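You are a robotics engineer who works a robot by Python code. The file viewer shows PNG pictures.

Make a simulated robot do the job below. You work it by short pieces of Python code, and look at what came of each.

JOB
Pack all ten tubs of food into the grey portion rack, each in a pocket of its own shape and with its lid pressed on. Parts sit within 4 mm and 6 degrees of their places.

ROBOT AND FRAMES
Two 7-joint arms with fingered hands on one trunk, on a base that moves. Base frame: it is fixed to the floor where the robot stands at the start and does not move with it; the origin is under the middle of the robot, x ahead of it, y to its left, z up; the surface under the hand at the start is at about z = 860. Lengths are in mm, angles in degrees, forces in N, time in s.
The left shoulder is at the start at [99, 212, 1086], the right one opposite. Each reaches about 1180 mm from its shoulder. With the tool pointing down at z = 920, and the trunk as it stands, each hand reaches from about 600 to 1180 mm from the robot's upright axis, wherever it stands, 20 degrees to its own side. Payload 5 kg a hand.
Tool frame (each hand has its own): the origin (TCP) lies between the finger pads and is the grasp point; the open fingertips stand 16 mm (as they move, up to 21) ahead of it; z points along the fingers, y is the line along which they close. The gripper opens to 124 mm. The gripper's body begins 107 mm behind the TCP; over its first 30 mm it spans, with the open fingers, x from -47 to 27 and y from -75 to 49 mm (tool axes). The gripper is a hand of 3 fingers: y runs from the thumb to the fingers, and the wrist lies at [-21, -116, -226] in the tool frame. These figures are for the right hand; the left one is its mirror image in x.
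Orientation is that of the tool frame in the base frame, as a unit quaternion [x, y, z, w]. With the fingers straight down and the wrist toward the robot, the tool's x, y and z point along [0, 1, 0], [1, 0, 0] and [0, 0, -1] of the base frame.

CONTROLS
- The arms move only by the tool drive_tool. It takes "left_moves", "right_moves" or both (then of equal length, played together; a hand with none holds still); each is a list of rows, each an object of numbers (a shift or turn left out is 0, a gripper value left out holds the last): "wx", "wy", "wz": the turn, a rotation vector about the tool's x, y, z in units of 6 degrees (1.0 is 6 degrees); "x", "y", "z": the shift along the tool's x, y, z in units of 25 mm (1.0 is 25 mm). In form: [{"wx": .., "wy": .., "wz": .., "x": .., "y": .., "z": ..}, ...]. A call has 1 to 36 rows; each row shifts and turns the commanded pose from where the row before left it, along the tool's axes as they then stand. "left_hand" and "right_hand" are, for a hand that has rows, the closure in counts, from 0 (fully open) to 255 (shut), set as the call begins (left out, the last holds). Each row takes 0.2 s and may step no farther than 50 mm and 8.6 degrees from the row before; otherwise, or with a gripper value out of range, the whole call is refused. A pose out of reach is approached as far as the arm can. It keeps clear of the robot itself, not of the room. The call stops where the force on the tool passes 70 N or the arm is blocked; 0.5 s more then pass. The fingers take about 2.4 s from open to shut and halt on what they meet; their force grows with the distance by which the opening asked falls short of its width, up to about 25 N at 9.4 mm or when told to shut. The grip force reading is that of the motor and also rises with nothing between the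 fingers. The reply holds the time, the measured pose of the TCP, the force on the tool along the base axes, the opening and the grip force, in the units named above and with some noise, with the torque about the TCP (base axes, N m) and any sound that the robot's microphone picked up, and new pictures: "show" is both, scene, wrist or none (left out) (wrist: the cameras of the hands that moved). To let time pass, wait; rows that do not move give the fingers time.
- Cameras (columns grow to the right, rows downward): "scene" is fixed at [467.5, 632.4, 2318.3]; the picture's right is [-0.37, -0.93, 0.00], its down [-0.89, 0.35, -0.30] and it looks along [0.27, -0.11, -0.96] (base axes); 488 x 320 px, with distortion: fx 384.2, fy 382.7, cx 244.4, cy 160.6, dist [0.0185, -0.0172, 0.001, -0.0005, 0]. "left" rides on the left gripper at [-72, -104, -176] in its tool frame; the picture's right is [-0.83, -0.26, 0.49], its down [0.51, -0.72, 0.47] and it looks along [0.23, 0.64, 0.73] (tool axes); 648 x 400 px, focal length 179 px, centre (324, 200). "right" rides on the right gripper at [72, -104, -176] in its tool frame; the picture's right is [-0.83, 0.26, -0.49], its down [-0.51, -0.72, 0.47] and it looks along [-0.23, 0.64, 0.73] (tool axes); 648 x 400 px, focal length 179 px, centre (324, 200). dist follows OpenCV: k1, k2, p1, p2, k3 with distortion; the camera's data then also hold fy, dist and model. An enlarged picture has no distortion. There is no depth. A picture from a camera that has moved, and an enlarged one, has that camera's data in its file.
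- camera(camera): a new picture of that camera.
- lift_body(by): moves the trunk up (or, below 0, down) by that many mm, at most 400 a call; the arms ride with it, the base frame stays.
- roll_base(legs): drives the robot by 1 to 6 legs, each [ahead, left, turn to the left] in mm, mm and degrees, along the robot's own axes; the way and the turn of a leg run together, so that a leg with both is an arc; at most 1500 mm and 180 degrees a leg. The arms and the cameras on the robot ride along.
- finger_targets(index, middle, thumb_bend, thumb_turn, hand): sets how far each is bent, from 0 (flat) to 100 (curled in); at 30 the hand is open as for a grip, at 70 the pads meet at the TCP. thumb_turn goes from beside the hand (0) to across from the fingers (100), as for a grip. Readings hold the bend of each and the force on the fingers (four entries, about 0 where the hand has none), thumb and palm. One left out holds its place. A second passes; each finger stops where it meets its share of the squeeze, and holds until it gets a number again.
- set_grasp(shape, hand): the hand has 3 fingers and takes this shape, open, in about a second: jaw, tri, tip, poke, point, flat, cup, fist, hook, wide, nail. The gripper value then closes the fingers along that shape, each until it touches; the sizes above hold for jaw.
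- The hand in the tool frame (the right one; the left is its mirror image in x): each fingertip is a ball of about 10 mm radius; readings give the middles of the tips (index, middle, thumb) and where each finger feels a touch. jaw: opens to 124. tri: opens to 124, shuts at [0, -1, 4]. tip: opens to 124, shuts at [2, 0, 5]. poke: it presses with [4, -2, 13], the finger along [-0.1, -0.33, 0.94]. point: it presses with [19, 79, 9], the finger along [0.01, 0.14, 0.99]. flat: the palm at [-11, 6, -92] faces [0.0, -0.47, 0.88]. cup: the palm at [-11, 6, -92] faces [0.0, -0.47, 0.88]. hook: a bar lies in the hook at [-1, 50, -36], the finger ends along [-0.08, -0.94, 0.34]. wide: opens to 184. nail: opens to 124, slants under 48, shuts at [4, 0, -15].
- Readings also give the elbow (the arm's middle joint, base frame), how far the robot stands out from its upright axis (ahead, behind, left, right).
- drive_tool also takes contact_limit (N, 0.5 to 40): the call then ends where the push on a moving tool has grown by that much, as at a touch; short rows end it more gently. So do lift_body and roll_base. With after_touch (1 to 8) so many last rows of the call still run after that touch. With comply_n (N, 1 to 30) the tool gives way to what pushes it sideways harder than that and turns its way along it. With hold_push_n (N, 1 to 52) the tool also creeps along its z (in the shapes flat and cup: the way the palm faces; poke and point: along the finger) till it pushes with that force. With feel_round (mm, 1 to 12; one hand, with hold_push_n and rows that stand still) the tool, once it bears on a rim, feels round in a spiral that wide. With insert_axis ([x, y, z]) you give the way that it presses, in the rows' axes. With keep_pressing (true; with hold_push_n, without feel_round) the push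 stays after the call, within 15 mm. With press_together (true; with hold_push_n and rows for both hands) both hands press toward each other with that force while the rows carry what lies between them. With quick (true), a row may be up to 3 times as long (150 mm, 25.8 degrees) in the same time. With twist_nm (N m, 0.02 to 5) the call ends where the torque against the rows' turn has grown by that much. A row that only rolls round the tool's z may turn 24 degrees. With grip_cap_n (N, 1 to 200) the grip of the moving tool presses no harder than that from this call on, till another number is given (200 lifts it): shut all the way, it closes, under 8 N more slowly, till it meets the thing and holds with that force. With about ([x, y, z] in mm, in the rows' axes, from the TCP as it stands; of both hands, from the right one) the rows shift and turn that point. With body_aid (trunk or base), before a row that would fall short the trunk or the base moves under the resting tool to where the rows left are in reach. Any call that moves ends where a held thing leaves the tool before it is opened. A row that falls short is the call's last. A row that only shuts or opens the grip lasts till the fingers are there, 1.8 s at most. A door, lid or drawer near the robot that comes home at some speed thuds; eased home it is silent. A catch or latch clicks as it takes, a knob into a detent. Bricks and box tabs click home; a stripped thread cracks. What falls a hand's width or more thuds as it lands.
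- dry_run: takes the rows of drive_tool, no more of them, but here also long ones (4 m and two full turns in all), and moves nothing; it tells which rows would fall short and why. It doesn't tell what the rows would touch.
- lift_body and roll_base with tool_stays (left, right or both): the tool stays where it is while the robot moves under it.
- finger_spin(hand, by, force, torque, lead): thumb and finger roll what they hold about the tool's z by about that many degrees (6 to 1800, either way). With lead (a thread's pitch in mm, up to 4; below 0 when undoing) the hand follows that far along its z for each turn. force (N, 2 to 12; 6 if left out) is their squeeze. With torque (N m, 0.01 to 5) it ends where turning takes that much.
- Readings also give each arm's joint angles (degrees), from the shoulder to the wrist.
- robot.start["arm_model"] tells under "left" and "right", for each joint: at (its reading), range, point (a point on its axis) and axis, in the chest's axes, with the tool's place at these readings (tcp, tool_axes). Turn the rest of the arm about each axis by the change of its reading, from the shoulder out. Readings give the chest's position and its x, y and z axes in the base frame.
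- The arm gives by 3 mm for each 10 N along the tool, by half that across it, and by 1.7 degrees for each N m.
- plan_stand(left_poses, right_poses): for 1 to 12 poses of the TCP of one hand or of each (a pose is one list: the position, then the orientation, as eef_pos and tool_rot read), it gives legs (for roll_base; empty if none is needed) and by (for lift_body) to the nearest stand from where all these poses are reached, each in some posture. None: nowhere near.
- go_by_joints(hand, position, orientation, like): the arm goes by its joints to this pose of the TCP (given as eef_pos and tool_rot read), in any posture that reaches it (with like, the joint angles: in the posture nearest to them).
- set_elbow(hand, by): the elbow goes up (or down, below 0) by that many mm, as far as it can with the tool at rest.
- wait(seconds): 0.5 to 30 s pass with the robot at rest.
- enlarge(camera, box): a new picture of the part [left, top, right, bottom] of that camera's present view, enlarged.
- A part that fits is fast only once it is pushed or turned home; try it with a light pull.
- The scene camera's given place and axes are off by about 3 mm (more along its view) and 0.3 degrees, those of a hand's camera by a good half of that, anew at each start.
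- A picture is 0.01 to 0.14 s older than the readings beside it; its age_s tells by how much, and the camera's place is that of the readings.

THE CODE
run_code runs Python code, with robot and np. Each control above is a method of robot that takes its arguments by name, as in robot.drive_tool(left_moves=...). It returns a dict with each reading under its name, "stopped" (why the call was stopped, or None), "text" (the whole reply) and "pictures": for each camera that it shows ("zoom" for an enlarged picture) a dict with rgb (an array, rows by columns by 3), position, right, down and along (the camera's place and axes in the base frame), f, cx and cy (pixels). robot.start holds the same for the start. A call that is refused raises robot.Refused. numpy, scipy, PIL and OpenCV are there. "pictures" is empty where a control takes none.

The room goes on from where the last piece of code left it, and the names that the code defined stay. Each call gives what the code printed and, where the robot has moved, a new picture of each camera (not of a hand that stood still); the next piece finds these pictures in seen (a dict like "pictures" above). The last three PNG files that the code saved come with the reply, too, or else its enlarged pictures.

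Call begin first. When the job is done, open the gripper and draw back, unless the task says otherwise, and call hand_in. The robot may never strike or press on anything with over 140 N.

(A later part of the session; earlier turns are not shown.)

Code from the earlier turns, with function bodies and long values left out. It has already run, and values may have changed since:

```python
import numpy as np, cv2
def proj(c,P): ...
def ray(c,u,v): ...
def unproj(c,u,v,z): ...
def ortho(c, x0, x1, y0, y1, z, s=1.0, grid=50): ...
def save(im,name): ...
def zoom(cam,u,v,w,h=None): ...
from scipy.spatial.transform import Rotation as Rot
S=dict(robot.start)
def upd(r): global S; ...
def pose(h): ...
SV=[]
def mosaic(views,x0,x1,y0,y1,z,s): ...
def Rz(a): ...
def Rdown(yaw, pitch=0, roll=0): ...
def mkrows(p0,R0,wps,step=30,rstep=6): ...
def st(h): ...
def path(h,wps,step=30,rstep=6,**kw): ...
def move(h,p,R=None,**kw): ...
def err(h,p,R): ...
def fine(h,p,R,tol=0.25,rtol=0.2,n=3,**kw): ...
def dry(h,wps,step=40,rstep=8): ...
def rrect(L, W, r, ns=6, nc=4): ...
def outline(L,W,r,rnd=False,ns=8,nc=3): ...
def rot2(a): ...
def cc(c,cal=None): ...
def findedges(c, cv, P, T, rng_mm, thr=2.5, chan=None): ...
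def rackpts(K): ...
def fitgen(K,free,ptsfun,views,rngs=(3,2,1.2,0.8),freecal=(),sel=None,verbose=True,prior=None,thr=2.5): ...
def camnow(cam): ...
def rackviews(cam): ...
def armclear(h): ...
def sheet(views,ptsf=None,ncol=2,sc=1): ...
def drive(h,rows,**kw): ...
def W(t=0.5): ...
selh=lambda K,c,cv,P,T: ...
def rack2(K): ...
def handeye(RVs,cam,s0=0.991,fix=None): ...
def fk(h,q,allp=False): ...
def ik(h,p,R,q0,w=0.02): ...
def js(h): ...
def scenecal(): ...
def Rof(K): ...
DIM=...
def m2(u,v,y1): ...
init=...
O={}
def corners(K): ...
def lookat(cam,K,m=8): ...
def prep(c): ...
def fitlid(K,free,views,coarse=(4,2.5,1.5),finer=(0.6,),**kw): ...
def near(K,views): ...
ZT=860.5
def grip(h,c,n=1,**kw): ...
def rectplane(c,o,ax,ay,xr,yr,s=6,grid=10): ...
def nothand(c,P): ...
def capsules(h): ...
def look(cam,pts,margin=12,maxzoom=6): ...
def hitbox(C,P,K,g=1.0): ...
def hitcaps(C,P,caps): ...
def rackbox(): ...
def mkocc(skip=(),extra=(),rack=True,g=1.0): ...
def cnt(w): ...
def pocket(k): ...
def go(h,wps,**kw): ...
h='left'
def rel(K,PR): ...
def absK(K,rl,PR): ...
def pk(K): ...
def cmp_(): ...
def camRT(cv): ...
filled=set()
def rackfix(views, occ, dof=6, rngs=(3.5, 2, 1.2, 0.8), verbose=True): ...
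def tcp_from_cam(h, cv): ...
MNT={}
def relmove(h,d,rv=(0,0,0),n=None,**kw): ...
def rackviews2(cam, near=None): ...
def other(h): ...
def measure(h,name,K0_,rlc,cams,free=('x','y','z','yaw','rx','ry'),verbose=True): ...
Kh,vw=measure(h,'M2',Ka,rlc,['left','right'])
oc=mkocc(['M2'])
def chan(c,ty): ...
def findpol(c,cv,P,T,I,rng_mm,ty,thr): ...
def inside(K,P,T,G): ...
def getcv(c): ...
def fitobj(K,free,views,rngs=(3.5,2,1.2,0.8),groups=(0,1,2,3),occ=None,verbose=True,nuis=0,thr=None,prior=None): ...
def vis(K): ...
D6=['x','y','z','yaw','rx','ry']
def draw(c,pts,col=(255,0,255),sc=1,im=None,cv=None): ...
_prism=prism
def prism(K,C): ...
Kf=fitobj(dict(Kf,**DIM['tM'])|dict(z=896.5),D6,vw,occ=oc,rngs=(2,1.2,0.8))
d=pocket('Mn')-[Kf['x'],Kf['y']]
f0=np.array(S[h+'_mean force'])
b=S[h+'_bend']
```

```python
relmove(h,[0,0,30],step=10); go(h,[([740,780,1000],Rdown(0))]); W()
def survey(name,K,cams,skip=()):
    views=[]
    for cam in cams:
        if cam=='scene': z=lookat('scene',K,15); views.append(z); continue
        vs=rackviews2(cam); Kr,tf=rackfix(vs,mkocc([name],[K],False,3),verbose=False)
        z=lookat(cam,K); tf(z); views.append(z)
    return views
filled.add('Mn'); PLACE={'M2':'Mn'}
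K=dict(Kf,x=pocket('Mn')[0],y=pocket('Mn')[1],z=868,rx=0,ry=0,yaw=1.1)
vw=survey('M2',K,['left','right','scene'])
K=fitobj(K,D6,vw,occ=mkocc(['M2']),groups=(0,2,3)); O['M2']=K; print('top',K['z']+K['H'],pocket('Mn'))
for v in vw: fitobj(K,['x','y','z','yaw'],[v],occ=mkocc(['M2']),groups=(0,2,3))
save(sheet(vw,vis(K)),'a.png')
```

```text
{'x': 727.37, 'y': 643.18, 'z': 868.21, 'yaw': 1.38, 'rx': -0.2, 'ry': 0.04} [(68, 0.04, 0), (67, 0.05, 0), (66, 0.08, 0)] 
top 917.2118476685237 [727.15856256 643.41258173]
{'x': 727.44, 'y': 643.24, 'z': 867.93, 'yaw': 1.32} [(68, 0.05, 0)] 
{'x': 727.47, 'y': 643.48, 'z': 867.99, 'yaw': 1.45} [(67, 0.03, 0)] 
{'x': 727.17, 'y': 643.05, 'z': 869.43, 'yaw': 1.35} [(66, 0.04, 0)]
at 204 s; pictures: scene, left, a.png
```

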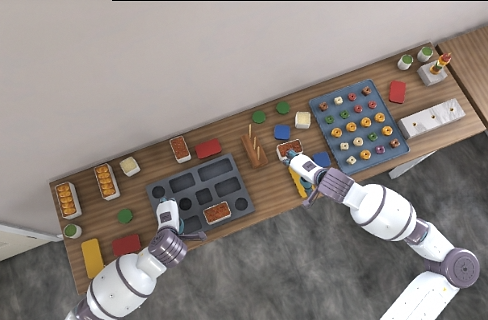

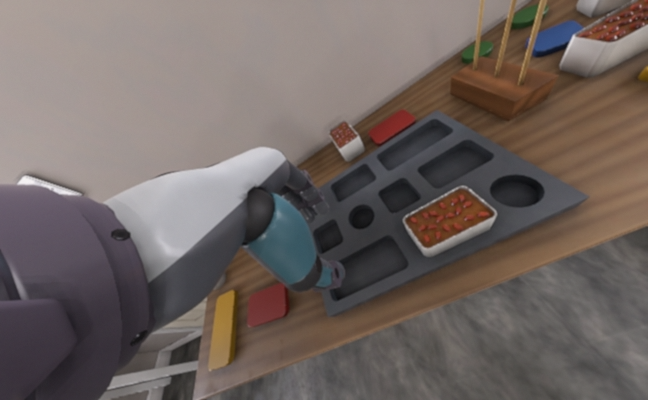

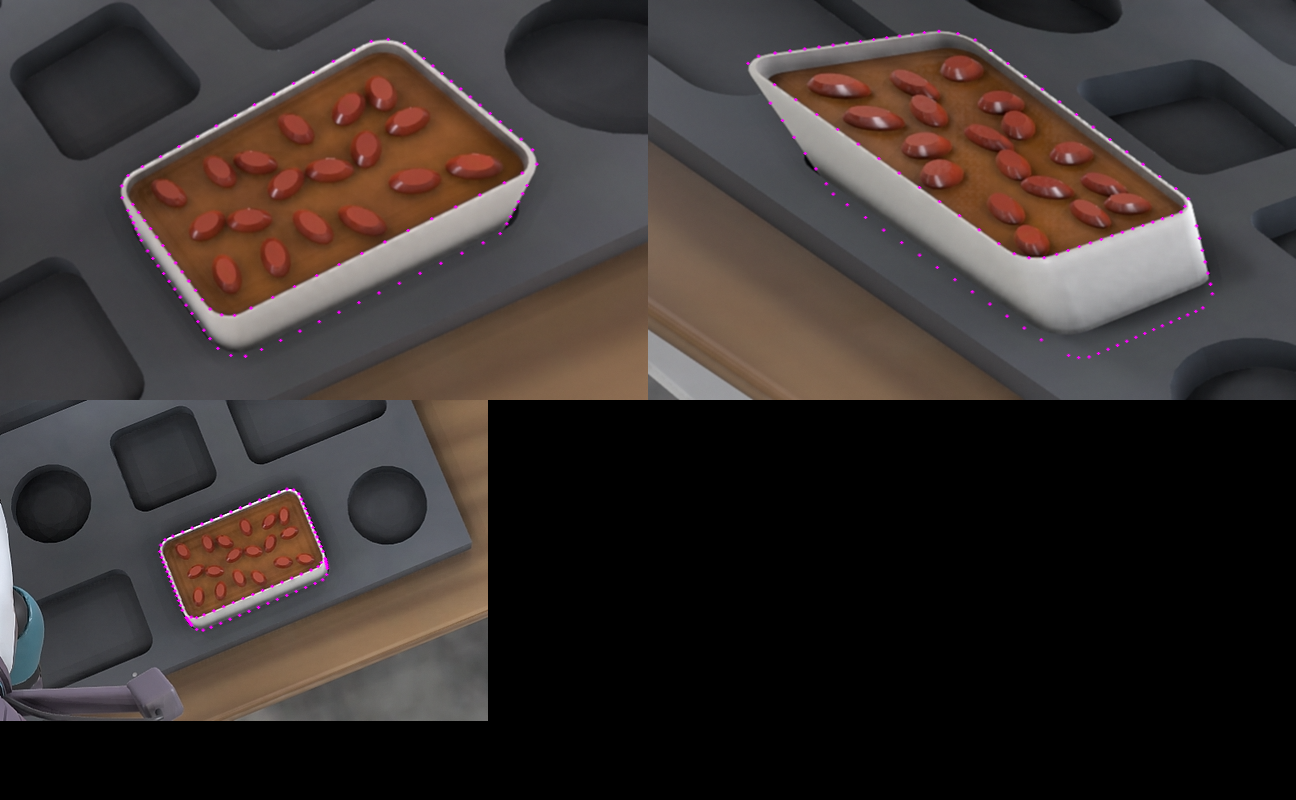

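```python
ZF=868.1; ZRIM=917.1
K=O['red1']; grip(h,cnt(80))
go(h,[([K['x'],K['y'],990],Rdown(K['yaw'])),([K['x'],K['y'],905],None)]); W(); js(h)
z=lookat(h,K); K2=fitobj(K,['x','y','yaw'],[z],occ=mkocc(['red1'])); print(pk(K),tcp_from_cam(h,cc(z))[0])
t,Rt=tcp_from_cam(h,cc(z))
relmove(h,[K2['x']-t[0],K2['y']-t[1],-20],[0,0,K2['yaw']-K['yaw']])
relmove(h,[0,0,-16],step=1.5,contact_limit=2.5); W(); print(st(h),S[h+'_mean force'],S[h+'_fingertips'],S[h+'_finger forces'])
p,R=pose(h); z=look(h,corners(K2),15); print(tcp_from_cam(h,cc(z))[0]); save(sheet([z],vis(K2),1,1.5),'a.png')
```

```text
left p=[746.4 997.1 905.4] ypr=[-5.1 -0.2 -0.2] F=[0.1, -0.3, 0.1] w=78.3 gf=0.1 stop=None [119.3, 67.8, -76.3, 116.0, 65.1, -70.6, 45.8] [314.0, 1327.2, 1072.5]
{'x': 744.62, 'y': 995.37, 'yaw': -4.55} [(37, 0.04, 0)] 
{'x': 745.31, 'y': 996.15, 'z': 860.5, 'yaw': -5.35, 'rx': 0.0, 'ry': 0.0} [746.32276716 996.00331843 903.85768733]
  >> stopped in row 9 (left hand): the force on the tool changed by as much as was asked; the commanded pose now lies on the row's line, as far along as the tool got
left p=[744.  996.3 875.7] ypr=[-4.5 -0.2 -0.1] F=[0.0, 0.0, 1.4] w=78.9 gf=0.1 stop=None [-0.01, 0.06, 1.25] [[-8.2, 49.1, 4.7], [14.8, 49.6, 5.0], [-0.2, -51.1, 3.4]] [0.1, 2.0, 0.1, 0.0, 0.0, 0.1]
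[745.01104527 996.1773753  876.83211119]
at 211 s; pictures: scene, left, a.png
```

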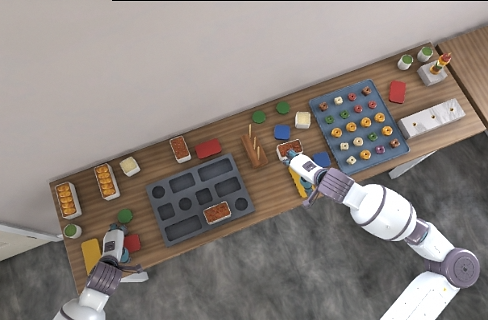

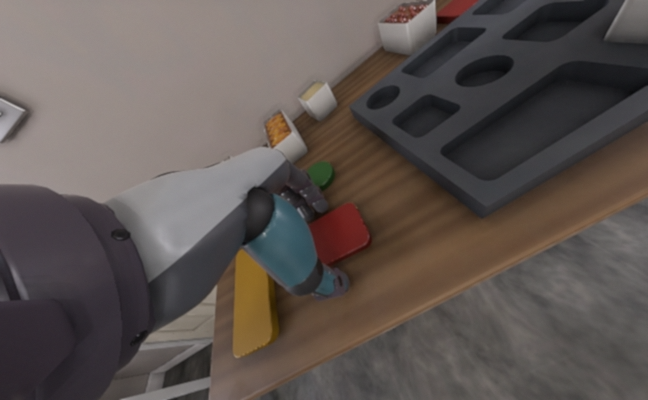

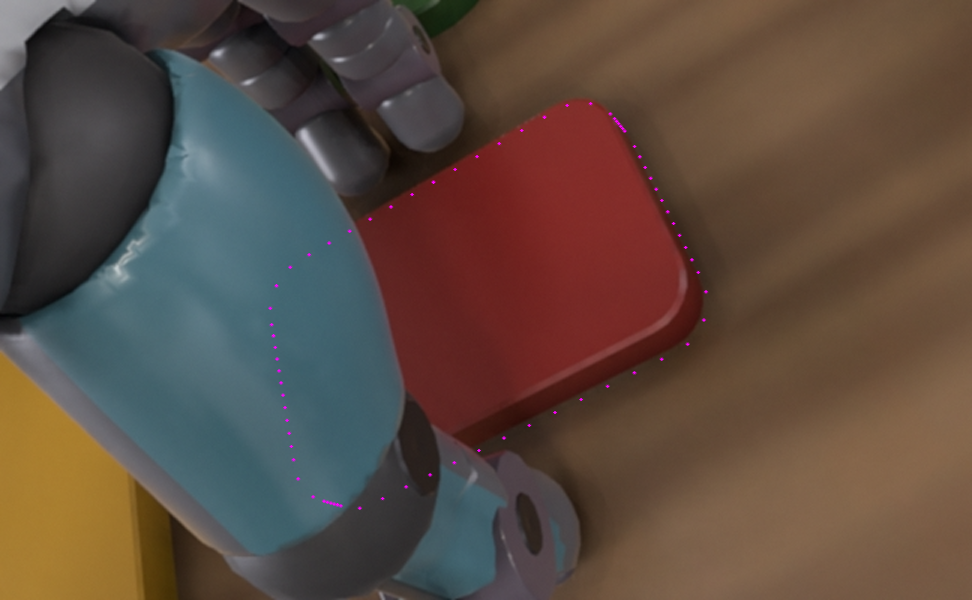

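```python
p,R=pose(h)
relmove(h,[0.5,0,0.3],R.apply([-1.3,0,0])); W(); print(st(h),S[h+'_finger forces'])
grip(h,255,1,grip_cap_n=8); W(); print(st(h),S[h+'_fingertips'],S[h+'_finger forces'],S[h+'_mean force'])
za=lookat(h,K2); Ka=fitobj(K2,['x','y','yaw'],[za],occ=mkocc(['red1']))
fitobj(Ka,['x','y','yaw','H','W'],[za],occ=mkocc(['red1']))
rlc=rel(Ka,camRT(cc(za)))
relmove(h,[0,0,20],step=5); W(); print(st(h),S[h+'_fingertips'],S[h+'_finger forces'],S[h+'_mean force'])
Kb=absK(Ka,rlc,camRT(cc(camnow(h)))); zb=lookat(h,Kb); Kb=absK(Ka,rlc,camRT(cc(zb))); print(pk(Kb))
fitobj(Kb,['x','y','yaw'],[zb],occ=mkocc(['red1']))
save(np.hstack([sheet([za],vis(Ka),1),sheet([zb],vis(Kb),1)]),'a.png')
```

```text
left p=[744.5 997.4 876.3] ypr=[-4.6 -1.2  0.1] F=[-0.2, 0.4, 2.8] w=79.1 gf=0.0 stop=None [0.0, 0.0, 0.0, 0.0, 2.8, 0.1]
left p=[744.4 997.1 876.6] ypr=[-4.6 -1.2  0.1] F=[-0.7, 0.3, 2.3] w=50.5 gf=7.7 stop=None [[-7.6, 29.3, 5.3], [16.0, 27.5, 5.4], [-0.4, -46.8, 4.1]] [4.3, 4.4, 0.1, 0.0, 11.9, 0.0] [-1.02, 0.16, 2.64]
{'x': 740.67, 'y': 996.12, 'yaw': 0.32} [(24, 0.21, 2)] 
{'x': 740.11, 'y': 995.98, 'yaw': 0.04, 'H': 3.94, 'W': 58.6} [(26, 0.11, 2)] 
left p=[744.9 996.4 896.3] ypr=[-4.6 -1.5  0.1] F=[-0.2, -0.6, 0.0] w=50.2 gf=8.0 stop=None [[-7.7, 30.4, 4.6], [15.8, 27.5, 5.8], [-0.4, -46.8, 4.1]] [4.7, 4.7, 0.0, 0.1, 9.3, 0.0] [-0.09, 0.33, -0.39]
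{'x': 741.57, 'y': 996.47, 'z': 879.15, 'yaw': 0.33, 'rx': 0.01, 'ry': -0.12}
{'x': 741.58, 'y': 996.08, 'yaw': 0.99} [(25, 0.26, 10)]
at 216 s; pictures: scene, left, a.png
```

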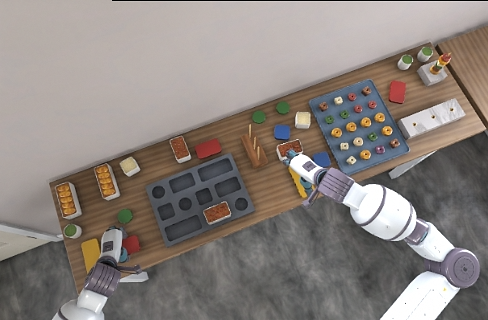

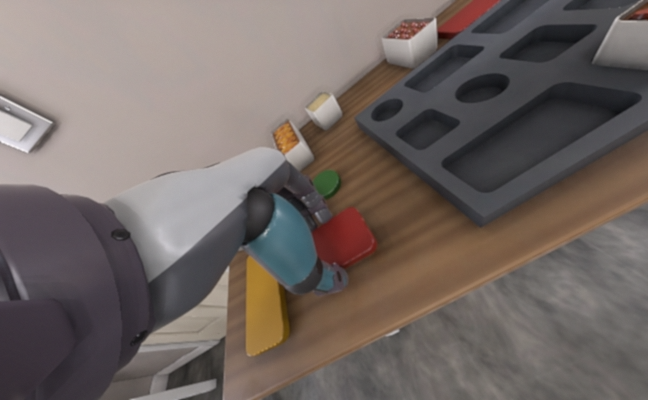

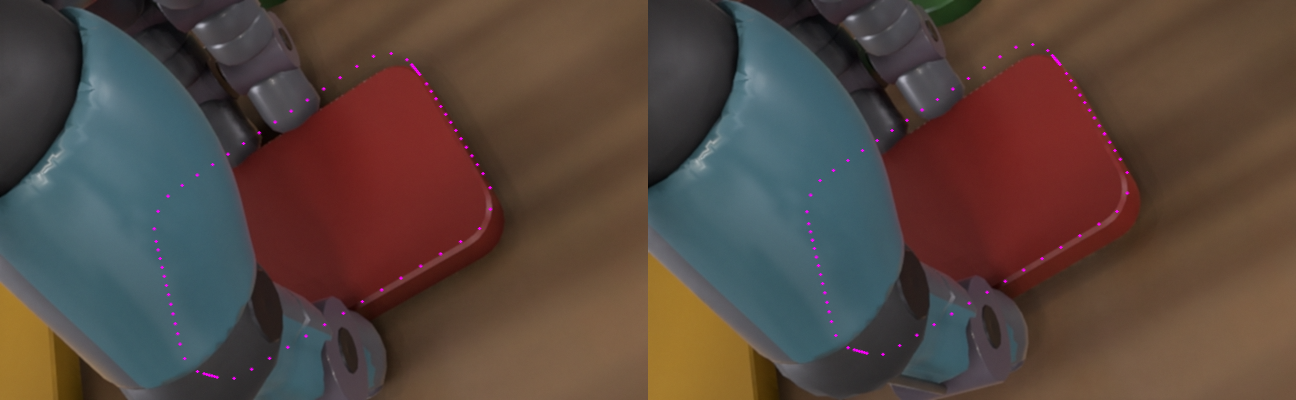

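```python
def guess_inhand(h,K,z):
    ft=np.array(S[h+'_fingertips']); t,Rt=tcp_from_cam(h,cc(z))
    yc=(ft[:2,1].mean()+ft[2,1])/2; l=Rt.inv().apply(np.array([K['x'],K['y'],K['z']])-t); l[1]=yc
    P=t+Rt.apply(l); return dict(K,x=P[0],y=P[1])
Ka=fitobj(guess_inhand(h,dict(K2,yaw=-1),za),['x','y','yaw'],[za],occ=mkocc(['red1']),rngs=(4,2.5,1.2,0.8))
fitobj(Ka,['x','y','yaw','H','W'],[za],occ=mkocc(['red1']))
rlc=rel(Ka,camRT(cc(za))); Kb=absK(Ka,rlc,camRT(cc(zb))); fitobj(Kb,['x','y','yaw'],[zb],occ=mkocc(['red1']))
save(np.hstack([sheet([za],vis(Ka),1),sheet([zb],vis(Kb),1)]),'a.png')
def toolpose_for(h,rlc,Ktgt):
    # TCP pose that puts the held object at Ktgt
    Rc=Rof(Ktgt)*rlc[1].inv(); pc=np.array([Ktgt['x'],Ktgt['y'],Ktgt['z']])-Rc.apply(rlc[0])
    Rt=Rc*Rot.from_matrix(MNT[h][1].T).inv(); return pc-Rt.apply(MNT[h][0]),Rt
T=O['M2']; tgt=dict(x=T['x'],y=T['y'],z=ZRIM+10,yaw=T['yaw'])
p,R=toolpose_for(h,rlc,tgt); print(p)
go(h,[(pose(h)[0]+[0,0,85],None),(p+[0,0,35],R),(p,R)],step=25); W(); js(h)
Kh,vw=measure(h,'red1',Ka,rlc,['left','right']); print(pk(Kh))
oc=mkocc(['red1'],g=0.3)
for v in(vw[:1],vw[1:],vw): Kf=fitobj(Kh,D6,v,occ=oc)
Kg=fitobj(Kf,D6+['H','W','L','r','ft'],vw,occ=oc,rngs=(1.2,0.8))
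save(sheet(vw,vis(Kg),1,2),'b.png')
```

```text
{'x': 735.18, 'y': 995.79, 'yaw': -1.07} [(37, 0.07, 5)] 
{'x': 735.66, 'y': 995.82, 'yaw': -0.92, 'H': 8.98, 'W': 61.17} [(37, 0.05, 5)] 
{'x': 736.29, 'y': 995.84, 'yaw': -0.77} [(37, 0.09, 1)] 
[736.88504044 644.35017389 942.92103925]
left p=[739.  645.7 942.6] ypr=[-1.8 -1.5  0. ] F=[0.3, 0.3, -0.8] w=49.6 gf=8.6 stop=None [125.7, 28.8, -79.3, 112.6, 55.4, -93.0, 77.9] [536.1, 1099.0, 1087.1]
n 407 med|r| 0.096 per view [(147, 0.09), (165, 0.09), (95, 0.1)]
n 475 med|r| 0.065 per view [(176, 0.06), (189, 0.07), (110, 0.05)]
{'x': 728.95, 'y': 644.13, 'z': 927.93, 'yaw': 1.46, 'rx': -0.05, 'ry': -0.21}
{'x': 728.44, 'y': 643.67, 'z': 929.18, 'yaw': 0.4, 'rx': -2.67, 'ry': 0.41} [(36, 0.05, 1)] 
{'x': 729.14, 'y': 642.07, 'z': 928.29, 'yaw': 0.69, 'rx': -1.03, 'ry': -0.01} [(52, 0.07, 2)] 
{'x': 730.23, 'y': 644.14, 'z': 926.39, 'yaw': 0.54, 'rx': -0.55, 'ry': -0.27} [(36, 0.1, 6), (51, 0.09, 4)] 
{'x': 730.4, 'y': 645.2, 'z': 924.67, 'yaw': 0.31, 'rx': -2.49, 'ry': 0.06, 'H': 11.79, 'W': 60.0, 'L': 100.16, 'r': 10.76, 'ft': 0.16} [(35, 0.05, 1), (50, 0.04, 0)]
at 221 s; pictures: scene, left, a.png, b.png
```

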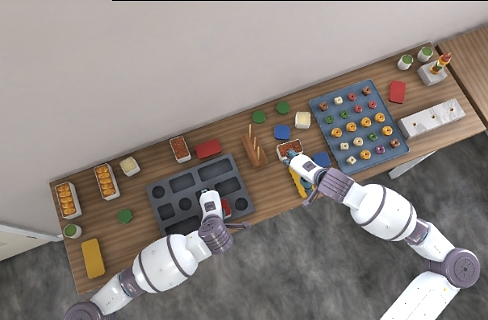

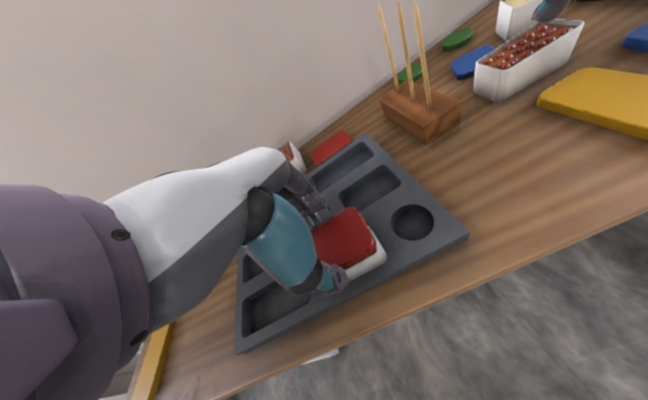

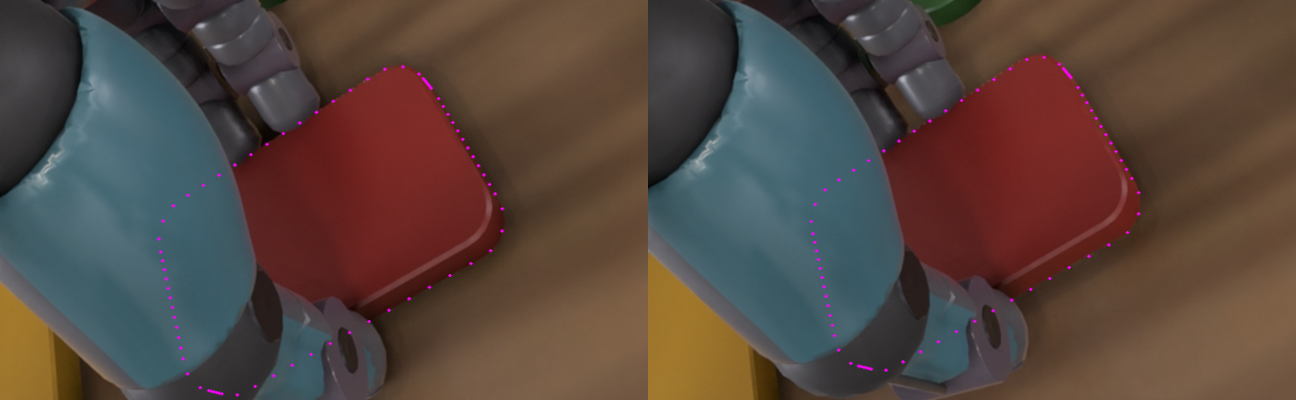

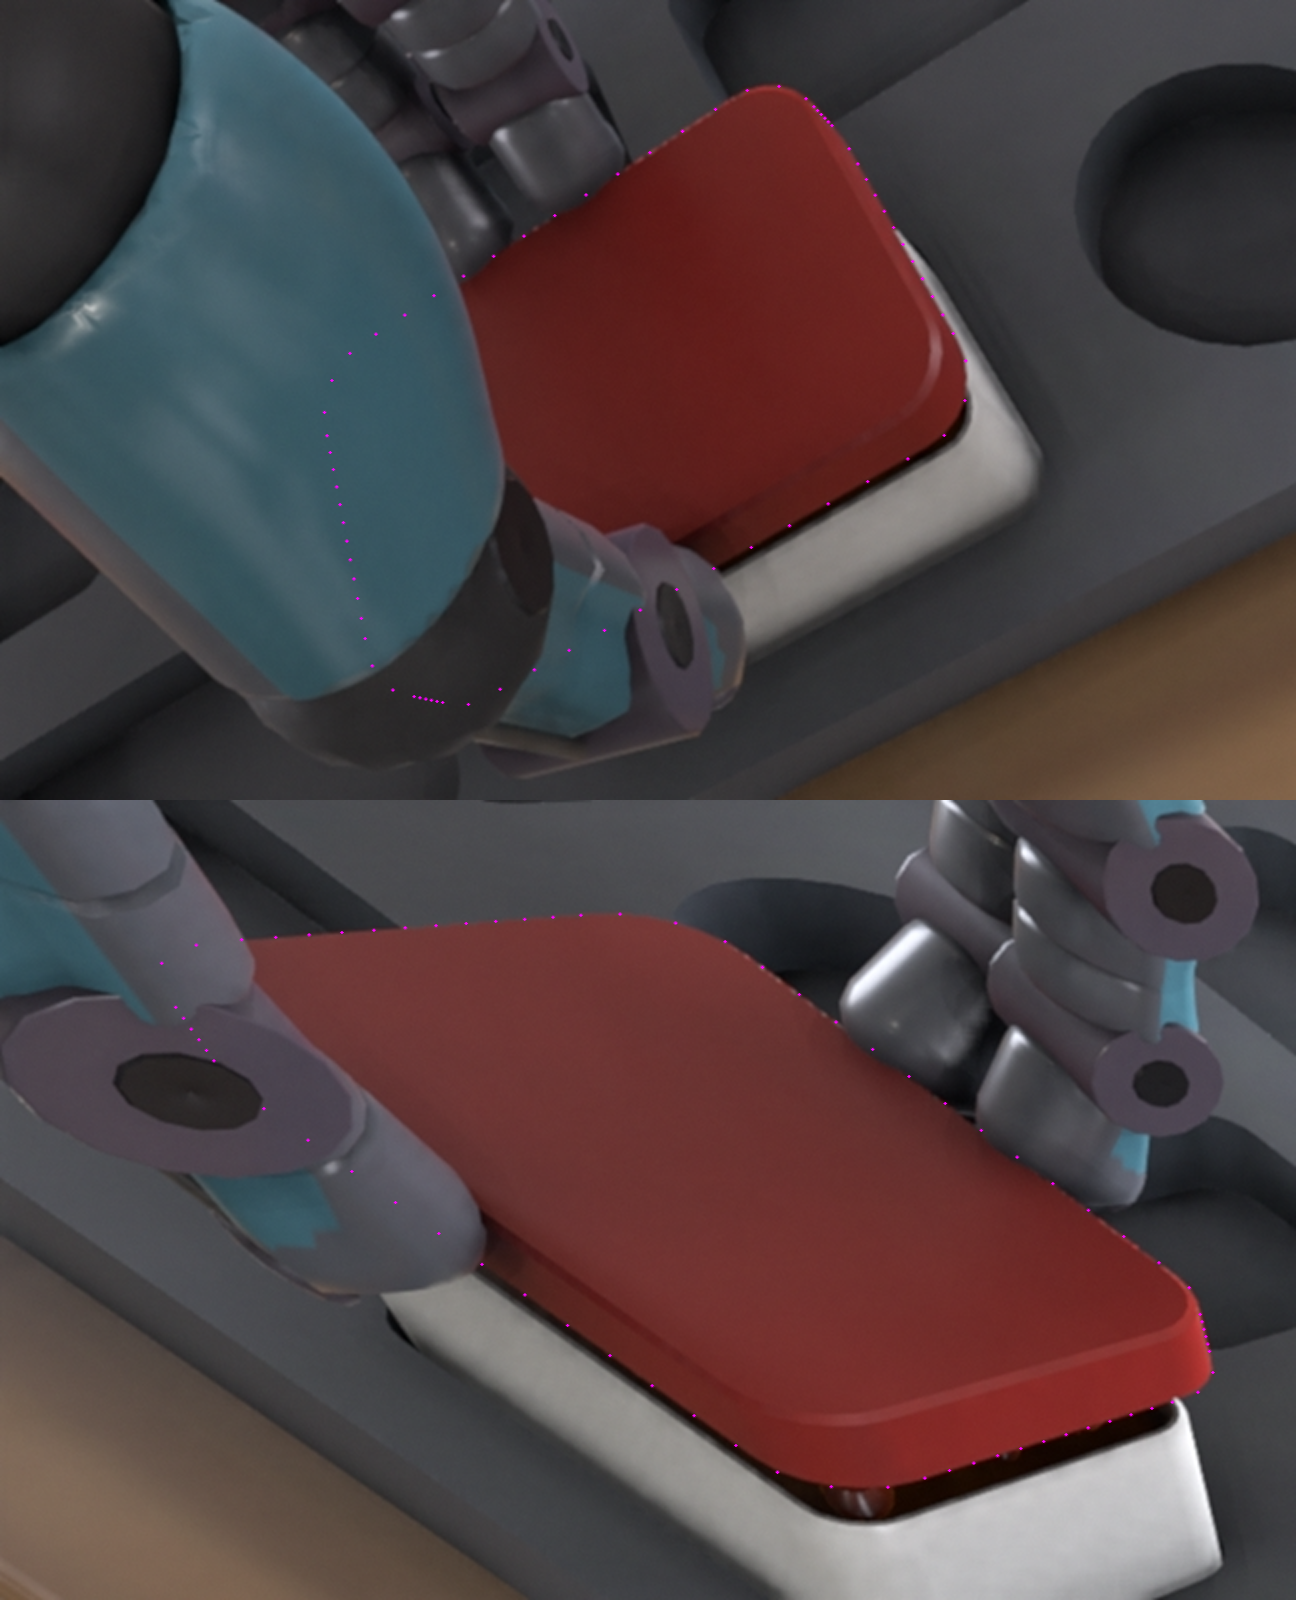

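```python
VL=list(vw)
def camview(cam,name,K,extra=()):
    vs=rackviews2(cam); Kr,tf=rackfix(vs,mkocc([name],[K]+list(extra),False,3),verbose=True)
    z=lookat(cam,K,12); tf(z); return z
go('right',[([730,330,1020],None),([690,400,1000],Rdown(20,-45))]); W(); js('right')
VL.append(camview('right','red1',Kf))
go('right',[([660,490,960],Rdown(5,-52))]); W(); js('right')
VL.append(camview('right','red1',Kf))
VL.append(lookat('scene',Kf,15))
print([v['position'] for v in VL])
save(sheet(VL[2:],vis(Kf)),'a.png')
```

```text
right p=[ 687.9  401.2 1001. ] ypr=[ 20.  -44.8  -0.1] F=[0.3, 0.6, 0.7] w=123.8 gf=0.0 stop=None [106.7, 88.9, -71.4, 136.3, 15.7, -28.2, 75.4] [141.0, 1.1, 1081.2]
n 454 med|r| 0.061 per view [(188, 0.05), (170, 0.07), (96, 0.06)]
Traceback (most recent call last):
  File "code47", line 8, in <module>
    go('right',[([660,490,960],Rdown(5,-52))]); W(); js('right')
    ~~^^^^^^^^^^^^^^^^^^^^^^^^^^^^^^^^^^^^^^^^
  File "code31", line 60, in go
    if 'every row' not in t: raise RuntimeError(t)
                             ^^^^^^^^^^^^^^^^^^^^^
RuntimeError: right hand would fall short: row 2, 3 (row 2: joint 4 at its end (1 is at the shoulder); short by 12.0 mm and 2.0 degrees; the last pose is in reach with the trunk moved by 100.0 mm; with body_aid the robot looks for a place from which the rows are in reach)
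at 225 s; pictures: scene, right, 552_zoom.png, 553_zoom.png, 554_zoom.png
```

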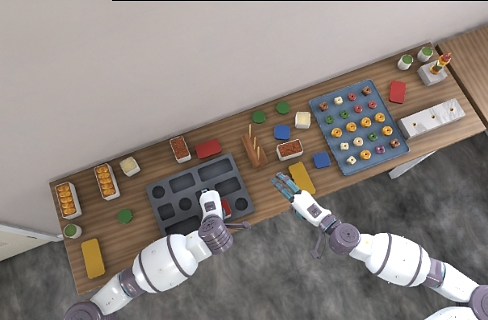

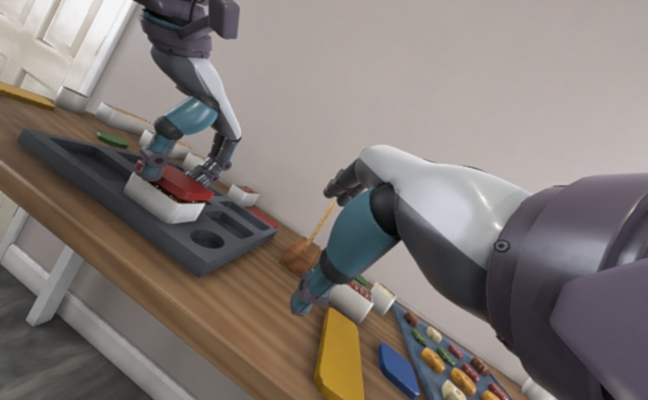

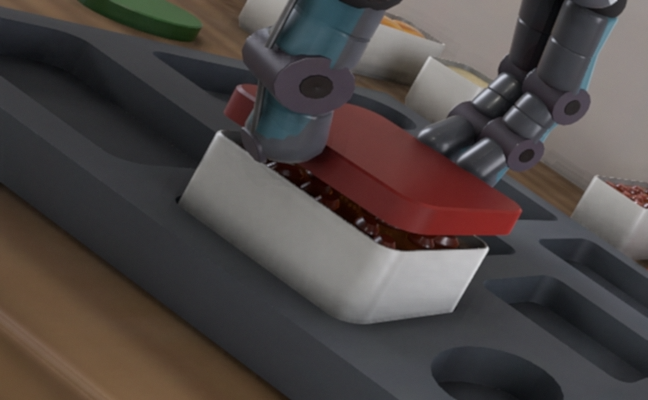

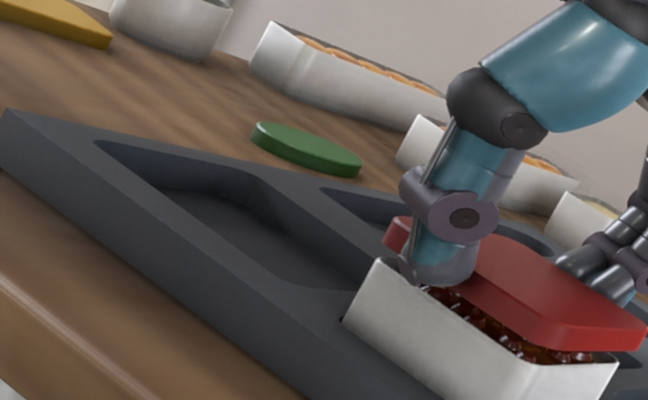

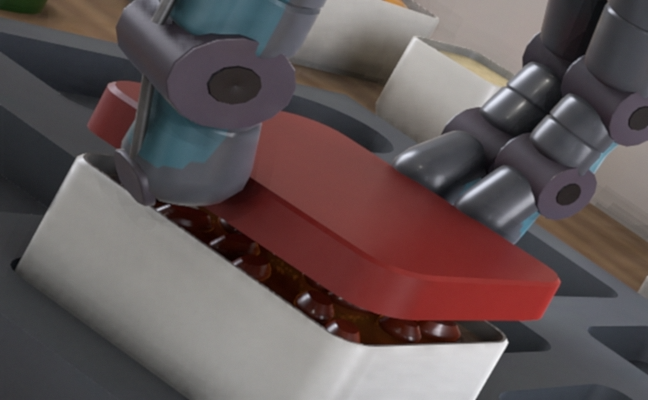

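```python
go('right',[([730,330,1020],Rdown(10)),([770,400,960],Rdown(30,-10))]); W(); js('right'); print(armclear('right')[0])
VL.append(camview('right','red1',Kf)); VL.append(lookat('scene',Kf,15))
_prism2=prism
def prism(K,C):
    if 'ct' not in K: return _prism2(K,C)
    P,T,V,G=_prism(dict(K,ft=0,fb=0),C)
    R=Rof(K); up=R.apply([0,0,1.]); k=G==0; n=np.cross(T[k],up); d=C-P[k]; a=(d*n).sum(1); b=d@up
    seen_=(a+b)>0
    P[k]+=np.where(seen_[:,None],-up*K['ct'],-n*K['ct'])
    return P,T,V,G
Kg=fitobj(dict(Kf,ct=1.0),D6+['H','W','L','r','ct'],VL,occ=oc,rngs=(2.5,1.5,0.8))
Kg=fitobj(Kg,D6+['H','W','L','r','ct'],VL,occ=oc,rngs=(1.2,0.8),nuis=0.5)
Kt=fitobj(O['M2'],['x','y','z','yaw'],VL,occ=mkocc(['M2','red1'],[Kg],g=0.5),rngs=(1.2,0.8),nuis=0.5)
save(sheet(VL,vis(Kg)),'a.png')
```

```text
right p=[771.3 398.1 958.5] ypr=[ 29.9 -10.1  -0.3] F=[0.4, 0.3, -0.3] w=123.8 gf=0.0 stop=None [115.8, 68.6, -68.8, 111.0, 80.2, -56.3, 13.8] [302.9, 42.6, 1065.3]
120
n 503 med|r| 0.065 per view [(186, 0.07), (198, 0.07), (119, 0.05)]
{'x': 730.0, 'y': 643.89, 'z': 925.97, 'yaw': 1.01, 'rx': -1.39, 'ry': 0.35, 'H': 12.17, 'W': 60.43, 'L': 97.96, 'r': 11.35, 'ct': 1.33} [(36, 0.08, 4), (51, 0.07, 0), (48, 0.06, 0), (51, 0.12, 0), (24, 0.25, 3)] 
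{'x': 730.11, 'y': 644.02, 'z': 925.89, 'yaw': 0.75, 'rx': -1.52, 'ry': 0.27, 'H': 12.07, 'W': 60.27, 'L': 98.3, 'r': 11.31, 'ct': 1.09} [(36, 0.08, 1), (51, 0.03, 0), (48, 0.05, 0), (51, 0.04, 0), (24, 0.1, 1)] [[0.1, -0.2, -0.0], [0.0, 0.0, 0.0], [0.1, -0.0, -0.1], [-0.1, 0.1, 0.1], [-0.2, 0.1, -0.0]]
{'x': 726.8, 'y': 642.62, 'z': 868.46, 'yaw': 1.45} [(9, 0.07, 0), (30, 0.1, 2), (39, 0.05, 2), (30, 0.09, 1)] [[0.2, -0.4, 0.0], [-0.0, 0.2, -0.0], [-0.1, -0.1, -0.0], [-0.0, 0.2, 0.0], [0.0, 0.0, 0.0]]
at 228 s; pictures: scene, right, a.png
```

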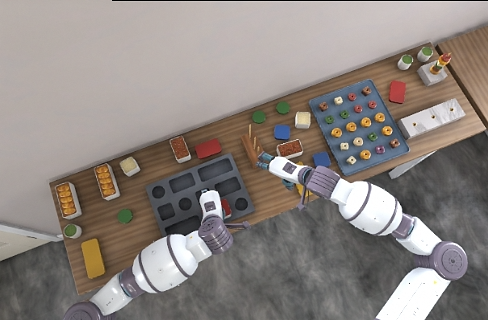

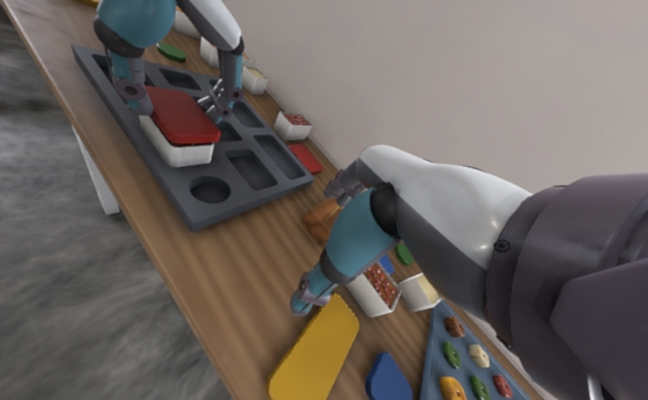

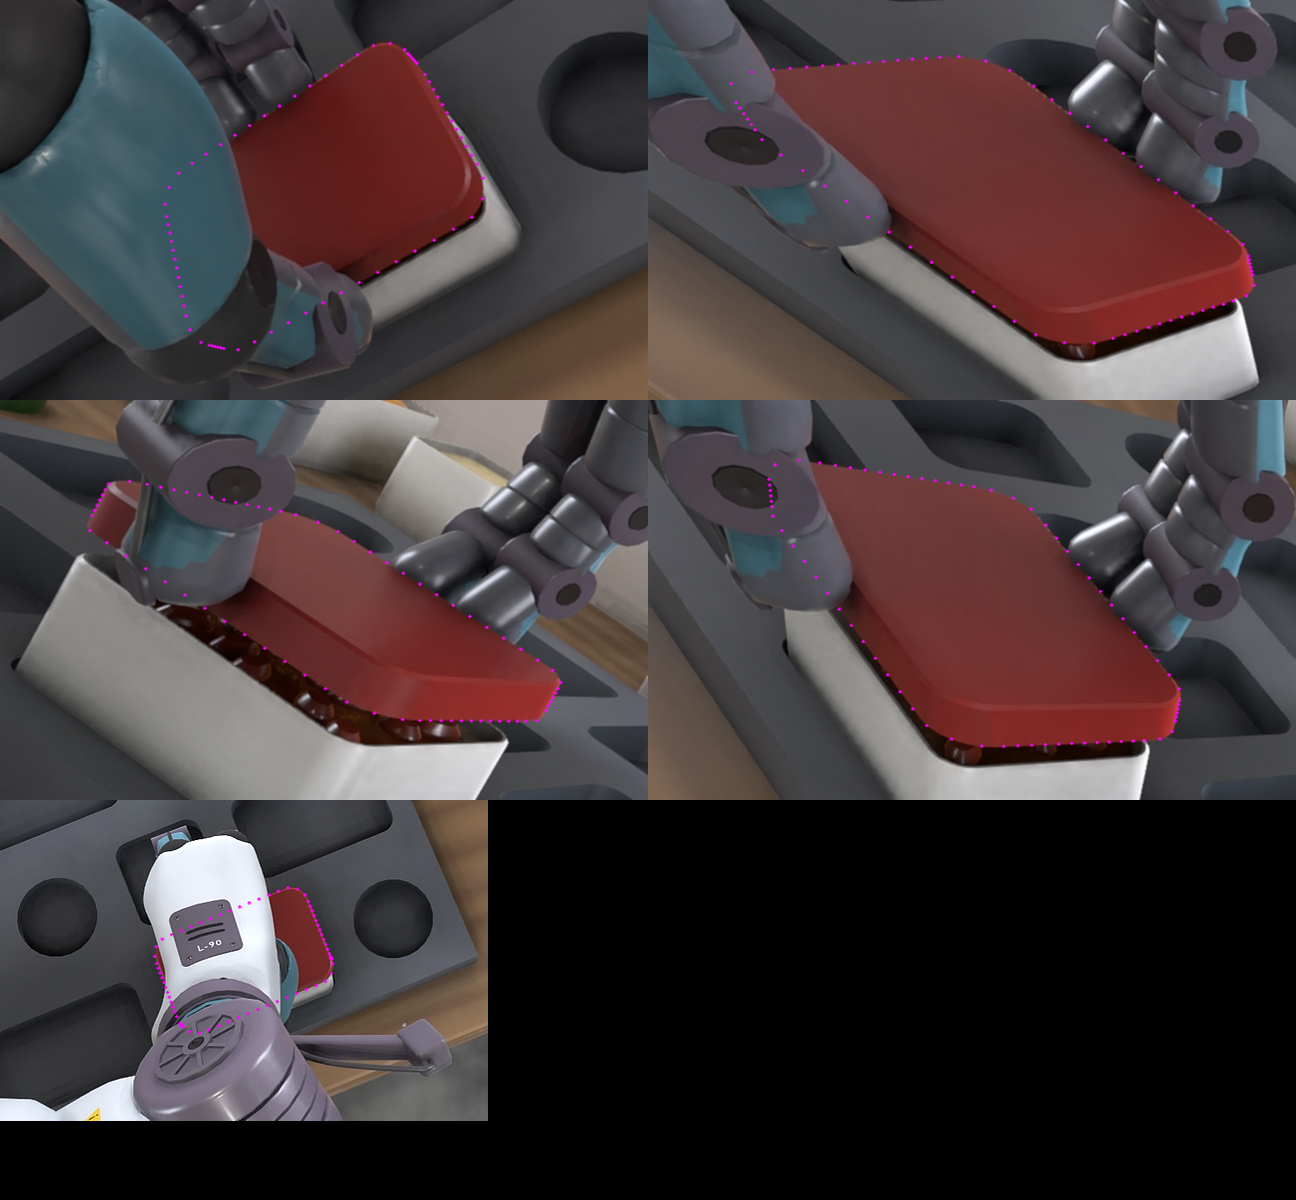

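```python
for ty in('lL','lM','lS','lR'):
    DIM[ty].update(W=54.3 if ty=='lR' else 60.3,L={'lL':136.3,'lM':98.3,'lS':60.3,'lR':54.3}[ty],r=11.3,H=12.05,ct=1.1,ft=0)
for k in init:
    if O[k]['ty'][0]=='l':
        O[k].update(DIM[O[k]['ty']],z=ZT)
        if k!='red1': print(k,end=' '); O[k]=fitobj(O[k],['x','y']+([] if O[k]['rnd'] else ['yaw']),near(O[k],SV),rngs=(2,1.2,0.8))
def correct(h,Kc,tgt,dz=None,**kw):
    # move the hand so that the held object goes from Kc to tgt
    D=Rof(tgt)*Rof(Kc).inv(); p,R=pose(h); a=np.array([Kc['x'],Kc['y'],Kc['z']]); b=np.array([tgt['x'],tgt['y'],tgt['z']])
    d=b+D.apply(p-a)-p
    r=relmove(h,d,D.as_rotvec(degrees=True),**kw); W(); return d
Kg.update(DIM['lM']); rlc=rel(Kg,camRT(VL[0]['cv']))
tgt=dict(x=727.2,y=643.0,z=ZRIM+4,yaw=1.4)
def meas2(h,name,K,rlc,cams,verbose=False,prior=True):
    Kh,vw=measure(h,name,K,rlc,cams,verbose=verbose); vw.append(lookat('scene',Kh,15))
    oc=mkocc([name],g=0.3); fr=[k for k in D6 if not(K['rnd'] and k=='yaw')]
    Kf=fitobj(Kh,fr,vw,occ=oc,rngs=(2.5,1.5,0.8),nuis=0.7,groups=(0,1,2,3),prior={'rx':(Kh['rx'],0.15),'ry':(Kh['ry'],0.15)})
    return Kf,vw,rel(Kf,camRT(vw[0]['cv']))
correct(h,Kg,tgt)
Kf,vw,rlc=meas2(h,'red1',Kg,rlc,['left','right'])
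```

```text
yel1 {'x': 744.45, 'y': 1121.03, 'yaw': 87.59} [(72, 0.43, 37), (19, 0.06, 1)] 
grn1 {'x': 850.87, 'y': 970.21} [(49, 0.2, 15), (6, 0.83, 6)] 
red2 {'x': 988.7, 'y': 588.87, 'yaw': -0.04} [(15, 0.52, 10), (60, 0.27, 18), (38, 0.07, 6)] 
grn2 {'x': 1041.51, 'y': 348.19} [(67, 0.48, 36), (67, 0.43, 36)] 
grn3 {'x': 1044.33, 'y': 241.14} [(18, 0.12, 4), (68, 0.44, 36), (19, 0.05, 0)] 
blu1 {'x': 945.23, 'y': 286.6, 'yaw': -25.77} [(47, 0.05, 0), (71, 0.25, 21), (7, 0.4, 4)] 
blu2 {'x': 780.29, 'y': 188.53, 'yaw': -7.47} [(71, 0.16, 0), (71, 0.21, 1)] 
yel2 {'x': 736.01, 'y': 293.33, 'yaw': 90.71} [(46, 0.13, 13), (55, 0.23, 18)] 
red3 {'x': 935.69, 'y': -230.27, 'yaw': 55.42} [(72, 0.26, 22), (24, 0.23, 3), (55, 0.25, 15), (7, 0.33, 3)] 
{'x': 727.34, 'y': 642.73, 'z': 921.41, 'yaw': 1.33, 'rx': -0.07, 'ry': 0.43} [(37, 0.1, 1), (49, 0.05, 0), (22, 0.09, 7)] [[-0.0, -0.1, 0.1], [0.1, -0.2, -0.0], [-0.0, 0.2, -0.0]]
at 229 s; pictures: scene, left, 574_zoom.png, 575_zoom.png, 576_zoom.png
```

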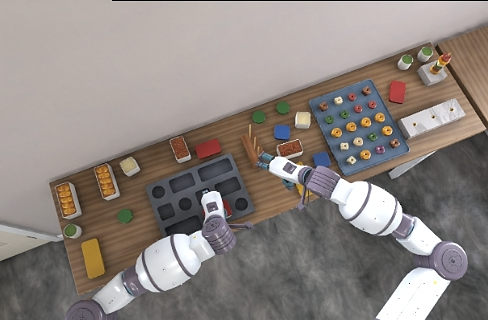

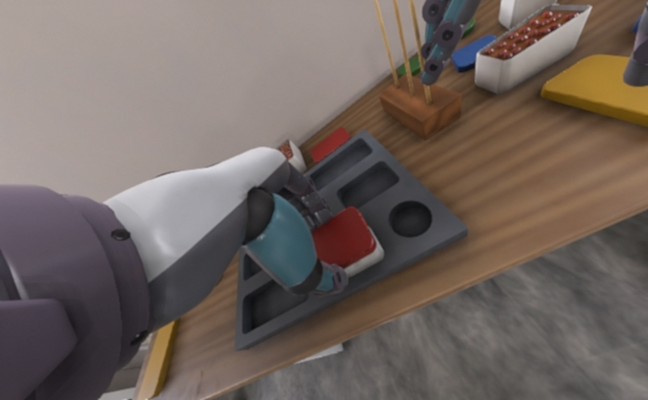

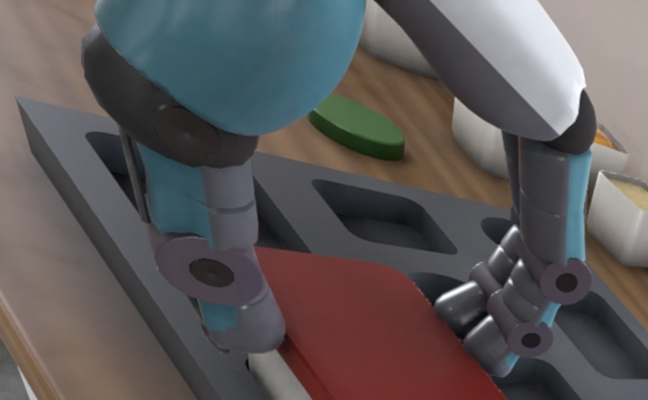

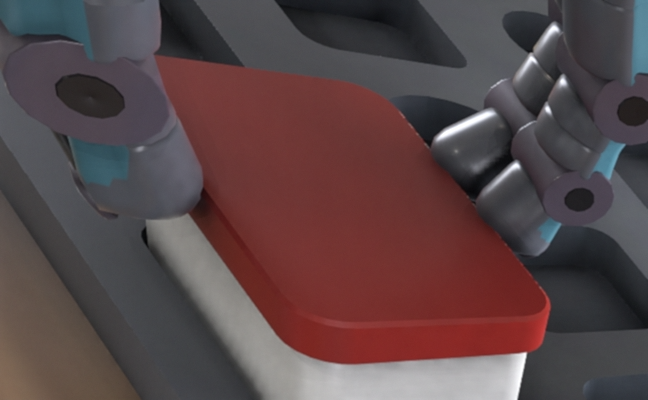

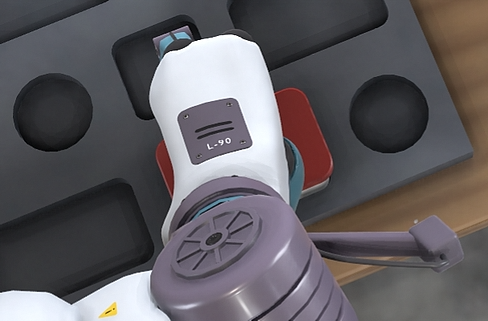

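```python
z0=pose(h)[0][2]
r=relmove(h,[0,0,-16],step=1,contact_limit=3); W(); print(st(h),pose(h)[0][2]-z0,S[h+'_mean force'],S[h+'_torque'])
Kf,vw,rlc=meas2(h,'red1',Kf,rlc,['left','right'])
save(sheet(vw,vis(Kf)),'a.png')
```

```text
>> heard: snap | stopped in row 16 (left hand): the force on the tool changed by as much as was asked; the commanded pose now lies on the row's line, as far along as the tool got
left p=[735.  644.3 925.8] ypr=[-1.5 -1.6  1.6] F=[1.3, -0.2, 1.3] w=49.7 gf=7.6 stop=None -13.800000000000068 [0.58, 0.08, 1.65] [0.02, -0.04, 0.01]
{'x': 727.69, 'y': 643.79, 'z': 908.46, 'yaw': 1.3, 'rx': -0.12, 'ry': 0.2} [(35, 0.1, 1), (50, 0.05, 0), (22, 0.1, 7)] [[-0.1, 0.0, 0.0], [0.0, -0.1, -0.0], [0.0, 0.1, -0.0]]
at 233 s; pictures: scene, left, a.png
```

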